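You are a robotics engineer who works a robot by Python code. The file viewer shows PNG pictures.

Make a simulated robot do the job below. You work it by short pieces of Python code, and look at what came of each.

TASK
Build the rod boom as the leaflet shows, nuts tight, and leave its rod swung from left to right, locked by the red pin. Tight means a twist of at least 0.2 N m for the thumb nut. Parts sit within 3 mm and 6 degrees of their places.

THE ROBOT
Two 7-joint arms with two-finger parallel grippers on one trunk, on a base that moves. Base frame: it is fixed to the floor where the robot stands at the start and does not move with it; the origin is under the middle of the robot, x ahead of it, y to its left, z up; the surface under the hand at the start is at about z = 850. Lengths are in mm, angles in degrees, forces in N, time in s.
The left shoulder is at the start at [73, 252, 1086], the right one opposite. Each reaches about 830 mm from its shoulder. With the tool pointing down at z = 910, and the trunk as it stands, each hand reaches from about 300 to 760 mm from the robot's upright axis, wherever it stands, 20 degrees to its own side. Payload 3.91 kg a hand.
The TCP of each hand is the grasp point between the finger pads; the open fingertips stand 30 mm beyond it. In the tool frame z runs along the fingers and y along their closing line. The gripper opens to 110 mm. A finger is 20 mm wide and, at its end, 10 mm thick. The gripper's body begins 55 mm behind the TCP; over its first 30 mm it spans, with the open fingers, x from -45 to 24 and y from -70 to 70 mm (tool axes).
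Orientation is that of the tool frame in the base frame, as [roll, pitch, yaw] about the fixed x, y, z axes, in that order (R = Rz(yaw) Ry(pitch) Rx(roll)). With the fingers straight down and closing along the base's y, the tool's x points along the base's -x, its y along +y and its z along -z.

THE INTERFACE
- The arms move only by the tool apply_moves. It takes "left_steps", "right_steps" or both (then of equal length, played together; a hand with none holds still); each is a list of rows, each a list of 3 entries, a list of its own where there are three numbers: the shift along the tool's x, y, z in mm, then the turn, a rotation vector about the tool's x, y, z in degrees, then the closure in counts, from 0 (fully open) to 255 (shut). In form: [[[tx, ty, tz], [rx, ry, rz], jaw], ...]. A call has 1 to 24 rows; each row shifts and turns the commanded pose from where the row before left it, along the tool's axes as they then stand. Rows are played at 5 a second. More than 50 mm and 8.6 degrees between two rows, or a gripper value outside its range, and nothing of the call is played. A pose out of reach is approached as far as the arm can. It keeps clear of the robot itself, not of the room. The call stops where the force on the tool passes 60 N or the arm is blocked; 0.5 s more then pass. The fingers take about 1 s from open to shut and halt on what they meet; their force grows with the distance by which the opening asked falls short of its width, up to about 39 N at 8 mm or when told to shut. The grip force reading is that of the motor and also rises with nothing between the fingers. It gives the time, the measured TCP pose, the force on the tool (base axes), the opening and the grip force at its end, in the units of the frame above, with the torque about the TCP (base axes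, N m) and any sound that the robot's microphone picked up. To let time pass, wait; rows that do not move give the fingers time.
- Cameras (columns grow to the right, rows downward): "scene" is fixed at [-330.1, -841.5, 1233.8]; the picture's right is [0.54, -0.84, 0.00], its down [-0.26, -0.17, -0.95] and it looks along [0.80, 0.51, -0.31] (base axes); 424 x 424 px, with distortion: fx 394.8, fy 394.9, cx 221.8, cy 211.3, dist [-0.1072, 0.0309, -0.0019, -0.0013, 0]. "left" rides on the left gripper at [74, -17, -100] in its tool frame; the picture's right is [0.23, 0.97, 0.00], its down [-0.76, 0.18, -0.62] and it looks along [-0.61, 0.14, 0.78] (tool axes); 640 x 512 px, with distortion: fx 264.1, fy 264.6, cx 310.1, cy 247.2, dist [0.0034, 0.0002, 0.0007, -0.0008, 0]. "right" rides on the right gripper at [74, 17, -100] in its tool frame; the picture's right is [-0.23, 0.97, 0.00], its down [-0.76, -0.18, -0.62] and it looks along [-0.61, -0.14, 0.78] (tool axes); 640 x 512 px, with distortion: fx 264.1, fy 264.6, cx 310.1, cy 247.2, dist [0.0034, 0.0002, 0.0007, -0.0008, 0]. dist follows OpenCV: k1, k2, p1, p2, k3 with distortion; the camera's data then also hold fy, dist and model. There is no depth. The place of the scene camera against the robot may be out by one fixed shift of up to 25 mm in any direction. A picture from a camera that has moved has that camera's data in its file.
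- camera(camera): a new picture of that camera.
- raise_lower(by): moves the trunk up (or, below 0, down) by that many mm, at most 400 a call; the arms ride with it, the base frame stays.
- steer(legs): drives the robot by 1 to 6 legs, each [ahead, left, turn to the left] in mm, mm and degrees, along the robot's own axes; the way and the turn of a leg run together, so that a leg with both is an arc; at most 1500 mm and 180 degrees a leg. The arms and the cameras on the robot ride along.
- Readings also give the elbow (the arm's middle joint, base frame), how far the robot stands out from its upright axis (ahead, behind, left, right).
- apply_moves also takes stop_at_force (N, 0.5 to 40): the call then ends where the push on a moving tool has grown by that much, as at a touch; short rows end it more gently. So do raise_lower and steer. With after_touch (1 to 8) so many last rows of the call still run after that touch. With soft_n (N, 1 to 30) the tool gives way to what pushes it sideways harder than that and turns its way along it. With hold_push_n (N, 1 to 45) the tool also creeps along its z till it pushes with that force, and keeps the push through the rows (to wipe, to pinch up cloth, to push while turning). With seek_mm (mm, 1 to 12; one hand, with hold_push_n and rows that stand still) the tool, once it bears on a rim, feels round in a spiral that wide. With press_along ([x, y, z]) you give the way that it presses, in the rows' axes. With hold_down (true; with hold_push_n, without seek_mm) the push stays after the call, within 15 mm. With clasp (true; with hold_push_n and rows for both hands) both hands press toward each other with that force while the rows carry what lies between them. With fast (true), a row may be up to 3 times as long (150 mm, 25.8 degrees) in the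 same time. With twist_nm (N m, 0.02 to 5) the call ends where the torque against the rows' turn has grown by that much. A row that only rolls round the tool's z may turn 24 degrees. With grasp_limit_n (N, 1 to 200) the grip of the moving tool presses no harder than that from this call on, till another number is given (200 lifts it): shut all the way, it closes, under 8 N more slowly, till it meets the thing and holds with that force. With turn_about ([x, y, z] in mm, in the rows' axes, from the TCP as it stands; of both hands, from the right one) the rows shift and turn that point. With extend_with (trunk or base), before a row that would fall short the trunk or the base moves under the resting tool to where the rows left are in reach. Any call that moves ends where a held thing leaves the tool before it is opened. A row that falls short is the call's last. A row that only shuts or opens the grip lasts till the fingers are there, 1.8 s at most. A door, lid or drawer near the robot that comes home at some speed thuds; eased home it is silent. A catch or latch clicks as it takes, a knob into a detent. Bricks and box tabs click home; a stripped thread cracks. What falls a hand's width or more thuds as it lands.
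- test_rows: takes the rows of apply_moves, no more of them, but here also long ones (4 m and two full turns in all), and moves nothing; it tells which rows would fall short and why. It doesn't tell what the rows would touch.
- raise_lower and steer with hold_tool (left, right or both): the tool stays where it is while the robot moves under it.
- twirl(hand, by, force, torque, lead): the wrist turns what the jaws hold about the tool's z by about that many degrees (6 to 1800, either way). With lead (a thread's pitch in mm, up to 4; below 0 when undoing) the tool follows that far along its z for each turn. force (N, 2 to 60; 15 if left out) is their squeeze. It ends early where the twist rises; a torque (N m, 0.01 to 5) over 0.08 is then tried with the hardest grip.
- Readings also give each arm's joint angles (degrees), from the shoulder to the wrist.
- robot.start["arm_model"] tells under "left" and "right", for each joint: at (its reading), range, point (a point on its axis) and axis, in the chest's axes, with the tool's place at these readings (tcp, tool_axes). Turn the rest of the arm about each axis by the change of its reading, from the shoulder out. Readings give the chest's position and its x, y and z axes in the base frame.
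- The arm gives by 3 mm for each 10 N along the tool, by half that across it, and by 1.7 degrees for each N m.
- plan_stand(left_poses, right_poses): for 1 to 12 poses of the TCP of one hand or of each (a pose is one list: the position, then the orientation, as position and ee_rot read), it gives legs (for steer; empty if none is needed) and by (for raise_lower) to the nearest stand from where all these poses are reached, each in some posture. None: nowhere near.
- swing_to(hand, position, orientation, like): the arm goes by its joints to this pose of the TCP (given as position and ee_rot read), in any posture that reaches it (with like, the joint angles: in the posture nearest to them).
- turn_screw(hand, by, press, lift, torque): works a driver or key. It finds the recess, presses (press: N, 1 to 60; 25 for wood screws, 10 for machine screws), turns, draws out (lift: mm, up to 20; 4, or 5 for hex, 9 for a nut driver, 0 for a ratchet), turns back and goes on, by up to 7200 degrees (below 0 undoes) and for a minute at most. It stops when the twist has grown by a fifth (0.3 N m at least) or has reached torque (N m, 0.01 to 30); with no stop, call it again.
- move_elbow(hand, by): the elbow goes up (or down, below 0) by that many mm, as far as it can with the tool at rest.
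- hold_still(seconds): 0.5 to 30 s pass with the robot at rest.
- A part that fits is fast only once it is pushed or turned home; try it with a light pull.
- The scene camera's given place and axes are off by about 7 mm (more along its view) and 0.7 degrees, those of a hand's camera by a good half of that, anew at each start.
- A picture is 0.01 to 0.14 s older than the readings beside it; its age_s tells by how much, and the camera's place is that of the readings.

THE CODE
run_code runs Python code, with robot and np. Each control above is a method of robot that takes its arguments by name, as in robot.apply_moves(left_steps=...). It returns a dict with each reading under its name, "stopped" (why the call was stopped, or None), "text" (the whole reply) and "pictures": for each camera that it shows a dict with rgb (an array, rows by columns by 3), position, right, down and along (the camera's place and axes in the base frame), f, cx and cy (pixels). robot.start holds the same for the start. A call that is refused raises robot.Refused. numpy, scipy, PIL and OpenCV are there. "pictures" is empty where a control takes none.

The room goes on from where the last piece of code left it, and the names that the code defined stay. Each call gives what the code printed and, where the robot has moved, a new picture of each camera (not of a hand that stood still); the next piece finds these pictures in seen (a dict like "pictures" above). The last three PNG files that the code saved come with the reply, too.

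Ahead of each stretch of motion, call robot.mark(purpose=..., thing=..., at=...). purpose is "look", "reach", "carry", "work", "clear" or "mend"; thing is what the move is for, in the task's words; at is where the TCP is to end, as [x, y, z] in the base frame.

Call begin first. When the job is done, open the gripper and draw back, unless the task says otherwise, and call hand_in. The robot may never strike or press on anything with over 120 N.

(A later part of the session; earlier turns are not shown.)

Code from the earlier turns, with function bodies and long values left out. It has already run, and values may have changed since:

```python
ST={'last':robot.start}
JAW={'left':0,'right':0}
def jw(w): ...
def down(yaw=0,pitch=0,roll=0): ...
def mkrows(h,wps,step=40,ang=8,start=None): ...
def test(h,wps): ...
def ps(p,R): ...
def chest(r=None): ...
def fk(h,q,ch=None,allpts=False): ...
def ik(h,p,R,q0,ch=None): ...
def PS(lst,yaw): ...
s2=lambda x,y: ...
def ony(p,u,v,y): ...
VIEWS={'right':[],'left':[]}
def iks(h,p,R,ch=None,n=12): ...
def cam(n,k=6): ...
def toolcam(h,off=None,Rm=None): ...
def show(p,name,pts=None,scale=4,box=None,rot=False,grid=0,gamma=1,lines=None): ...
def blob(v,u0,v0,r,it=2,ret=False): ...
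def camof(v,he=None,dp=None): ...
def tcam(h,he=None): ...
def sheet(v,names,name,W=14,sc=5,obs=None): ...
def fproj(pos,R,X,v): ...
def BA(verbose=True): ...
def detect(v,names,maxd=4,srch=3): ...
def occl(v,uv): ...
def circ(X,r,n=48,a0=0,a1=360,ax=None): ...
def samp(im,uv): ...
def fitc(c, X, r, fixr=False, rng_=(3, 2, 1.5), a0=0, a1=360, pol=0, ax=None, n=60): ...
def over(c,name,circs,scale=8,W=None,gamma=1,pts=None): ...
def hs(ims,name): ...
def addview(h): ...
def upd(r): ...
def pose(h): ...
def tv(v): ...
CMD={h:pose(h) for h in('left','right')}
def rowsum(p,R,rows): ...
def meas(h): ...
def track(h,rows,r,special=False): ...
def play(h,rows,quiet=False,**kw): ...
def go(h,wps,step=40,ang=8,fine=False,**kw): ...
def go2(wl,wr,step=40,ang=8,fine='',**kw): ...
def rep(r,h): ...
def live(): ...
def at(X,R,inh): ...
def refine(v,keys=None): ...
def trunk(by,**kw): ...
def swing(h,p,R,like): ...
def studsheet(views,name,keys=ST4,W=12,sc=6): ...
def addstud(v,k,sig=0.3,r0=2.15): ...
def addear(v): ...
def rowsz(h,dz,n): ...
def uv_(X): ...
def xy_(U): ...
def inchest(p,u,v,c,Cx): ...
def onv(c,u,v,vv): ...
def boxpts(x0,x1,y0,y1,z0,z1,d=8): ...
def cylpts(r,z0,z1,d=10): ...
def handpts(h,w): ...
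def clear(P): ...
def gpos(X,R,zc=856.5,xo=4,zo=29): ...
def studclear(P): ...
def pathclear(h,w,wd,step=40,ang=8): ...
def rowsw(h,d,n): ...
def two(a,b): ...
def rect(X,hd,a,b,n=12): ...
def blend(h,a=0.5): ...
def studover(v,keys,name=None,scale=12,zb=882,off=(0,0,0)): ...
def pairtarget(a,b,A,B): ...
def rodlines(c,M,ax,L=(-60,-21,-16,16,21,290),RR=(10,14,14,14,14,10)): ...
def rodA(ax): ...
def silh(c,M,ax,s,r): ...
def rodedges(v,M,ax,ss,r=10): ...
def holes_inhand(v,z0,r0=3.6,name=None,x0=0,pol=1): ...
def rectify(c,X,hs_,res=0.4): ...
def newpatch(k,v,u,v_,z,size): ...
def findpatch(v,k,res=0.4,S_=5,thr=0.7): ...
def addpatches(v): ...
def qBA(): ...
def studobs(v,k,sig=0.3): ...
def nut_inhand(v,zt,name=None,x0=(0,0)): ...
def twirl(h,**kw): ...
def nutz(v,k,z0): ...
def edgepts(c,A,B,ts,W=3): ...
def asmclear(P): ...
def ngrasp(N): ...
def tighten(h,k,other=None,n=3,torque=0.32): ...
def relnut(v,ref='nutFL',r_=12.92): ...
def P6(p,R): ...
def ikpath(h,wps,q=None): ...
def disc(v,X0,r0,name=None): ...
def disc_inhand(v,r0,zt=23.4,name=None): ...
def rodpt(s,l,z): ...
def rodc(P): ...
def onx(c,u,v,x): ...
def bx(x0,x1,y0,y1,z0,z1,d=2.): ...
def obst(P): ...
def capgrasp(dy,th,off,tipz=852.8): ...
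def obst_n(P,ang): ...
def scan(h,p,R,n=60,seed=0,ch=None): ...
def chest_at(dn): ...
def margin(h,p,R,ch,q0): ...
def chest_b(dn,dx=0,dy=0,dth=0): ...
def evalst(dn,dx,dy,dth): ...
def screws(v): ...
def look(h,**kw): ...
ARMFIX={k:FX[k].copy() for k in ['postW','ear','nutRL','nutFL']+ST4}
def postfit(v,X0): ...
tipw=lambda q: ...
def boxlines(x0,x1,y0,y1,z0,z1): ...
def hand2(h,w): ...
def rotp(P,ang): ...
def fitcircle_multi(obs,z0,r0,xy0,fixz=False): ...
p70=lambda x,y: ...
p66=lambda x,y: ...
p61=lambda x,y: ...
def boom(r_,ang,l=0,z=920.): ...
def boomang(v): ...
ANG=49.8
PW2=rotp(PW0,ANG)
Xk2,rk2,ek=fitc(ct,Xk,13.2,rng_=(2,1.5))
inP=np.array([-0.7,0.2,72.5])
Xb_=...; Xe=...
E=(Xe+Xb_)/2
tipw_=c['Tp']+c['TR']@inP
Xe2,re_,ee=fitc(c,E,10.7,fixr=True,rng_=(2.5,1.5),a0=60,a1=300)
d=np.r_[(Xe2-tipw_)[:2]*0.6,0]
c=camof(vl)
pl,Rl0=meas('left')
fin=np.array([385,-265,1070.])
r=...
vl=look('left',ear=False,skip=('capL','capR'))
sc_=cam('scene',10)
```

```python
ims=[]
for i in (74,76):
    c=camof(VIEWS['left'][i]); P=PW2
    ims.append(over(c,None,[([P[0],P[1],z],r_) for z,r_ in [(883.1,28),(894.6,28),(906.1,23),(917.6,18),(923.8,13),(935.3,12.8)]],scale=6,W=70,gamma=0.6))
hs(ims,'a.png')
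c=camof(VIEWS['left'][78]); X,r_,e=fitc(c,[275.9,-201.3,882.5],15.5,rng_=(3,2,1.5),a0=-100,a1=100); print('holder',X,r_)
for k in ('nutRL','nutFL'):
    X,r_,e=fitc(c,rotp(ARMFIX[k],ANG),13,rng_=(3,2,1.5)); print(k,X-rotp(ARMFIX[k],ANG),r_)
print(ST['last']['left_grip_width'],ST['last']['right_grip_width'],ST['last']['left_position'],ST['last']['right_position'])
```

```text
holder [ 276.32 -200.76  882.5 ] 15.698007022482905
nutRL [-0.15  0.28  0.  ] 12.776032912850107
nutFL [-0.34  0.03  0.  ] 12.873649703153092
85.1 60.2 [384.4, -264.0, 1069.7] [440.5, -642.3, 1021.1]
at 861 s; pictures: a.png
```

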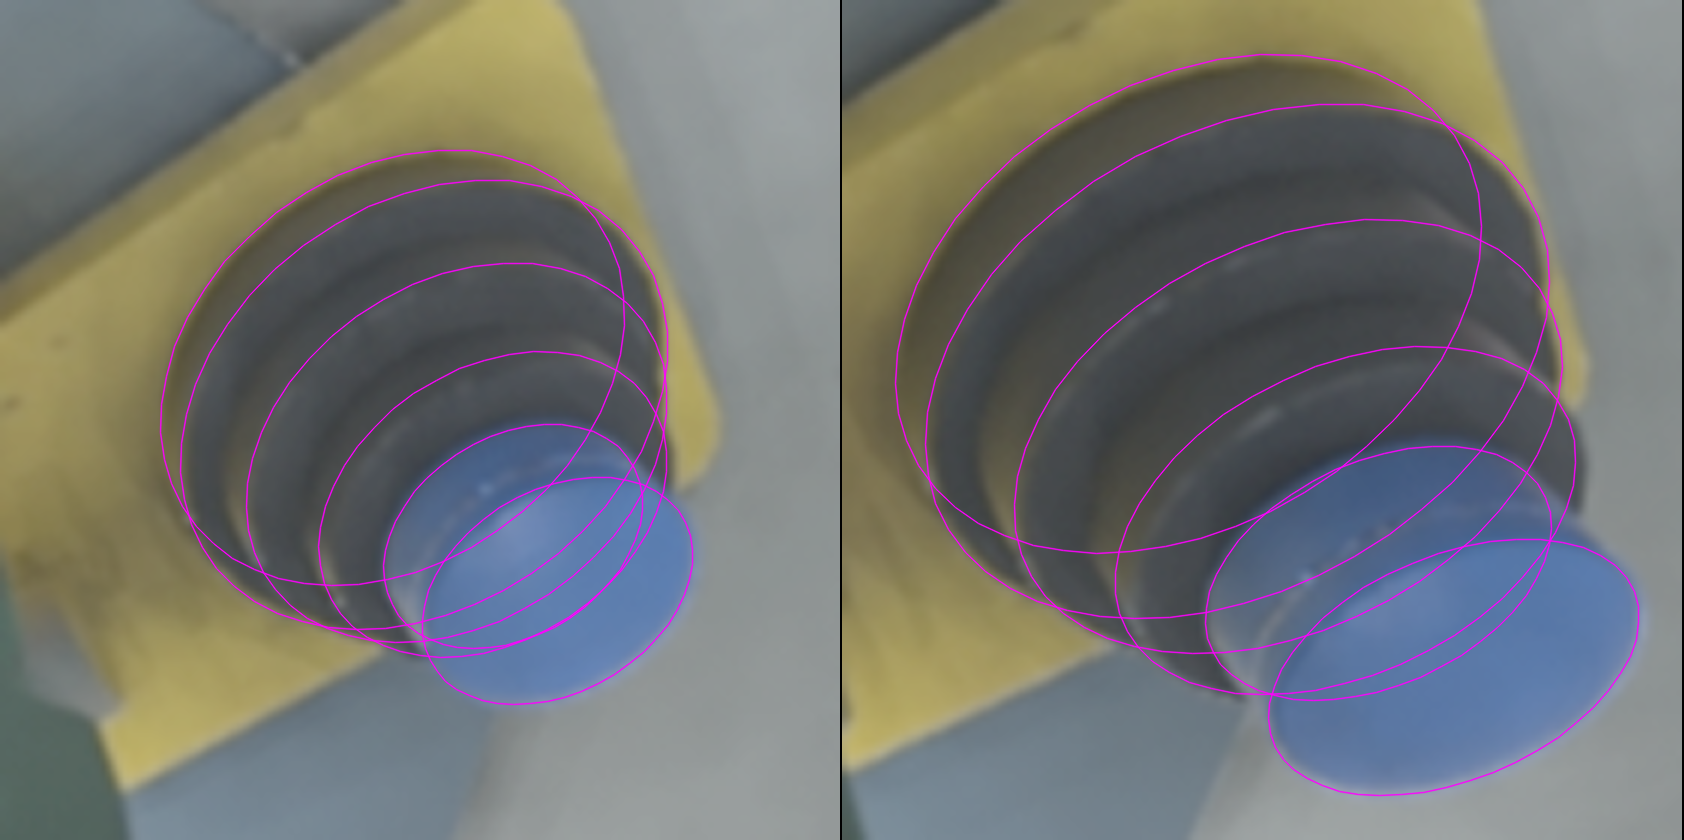

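Request:
hand_in()

```text
Handed in.
```

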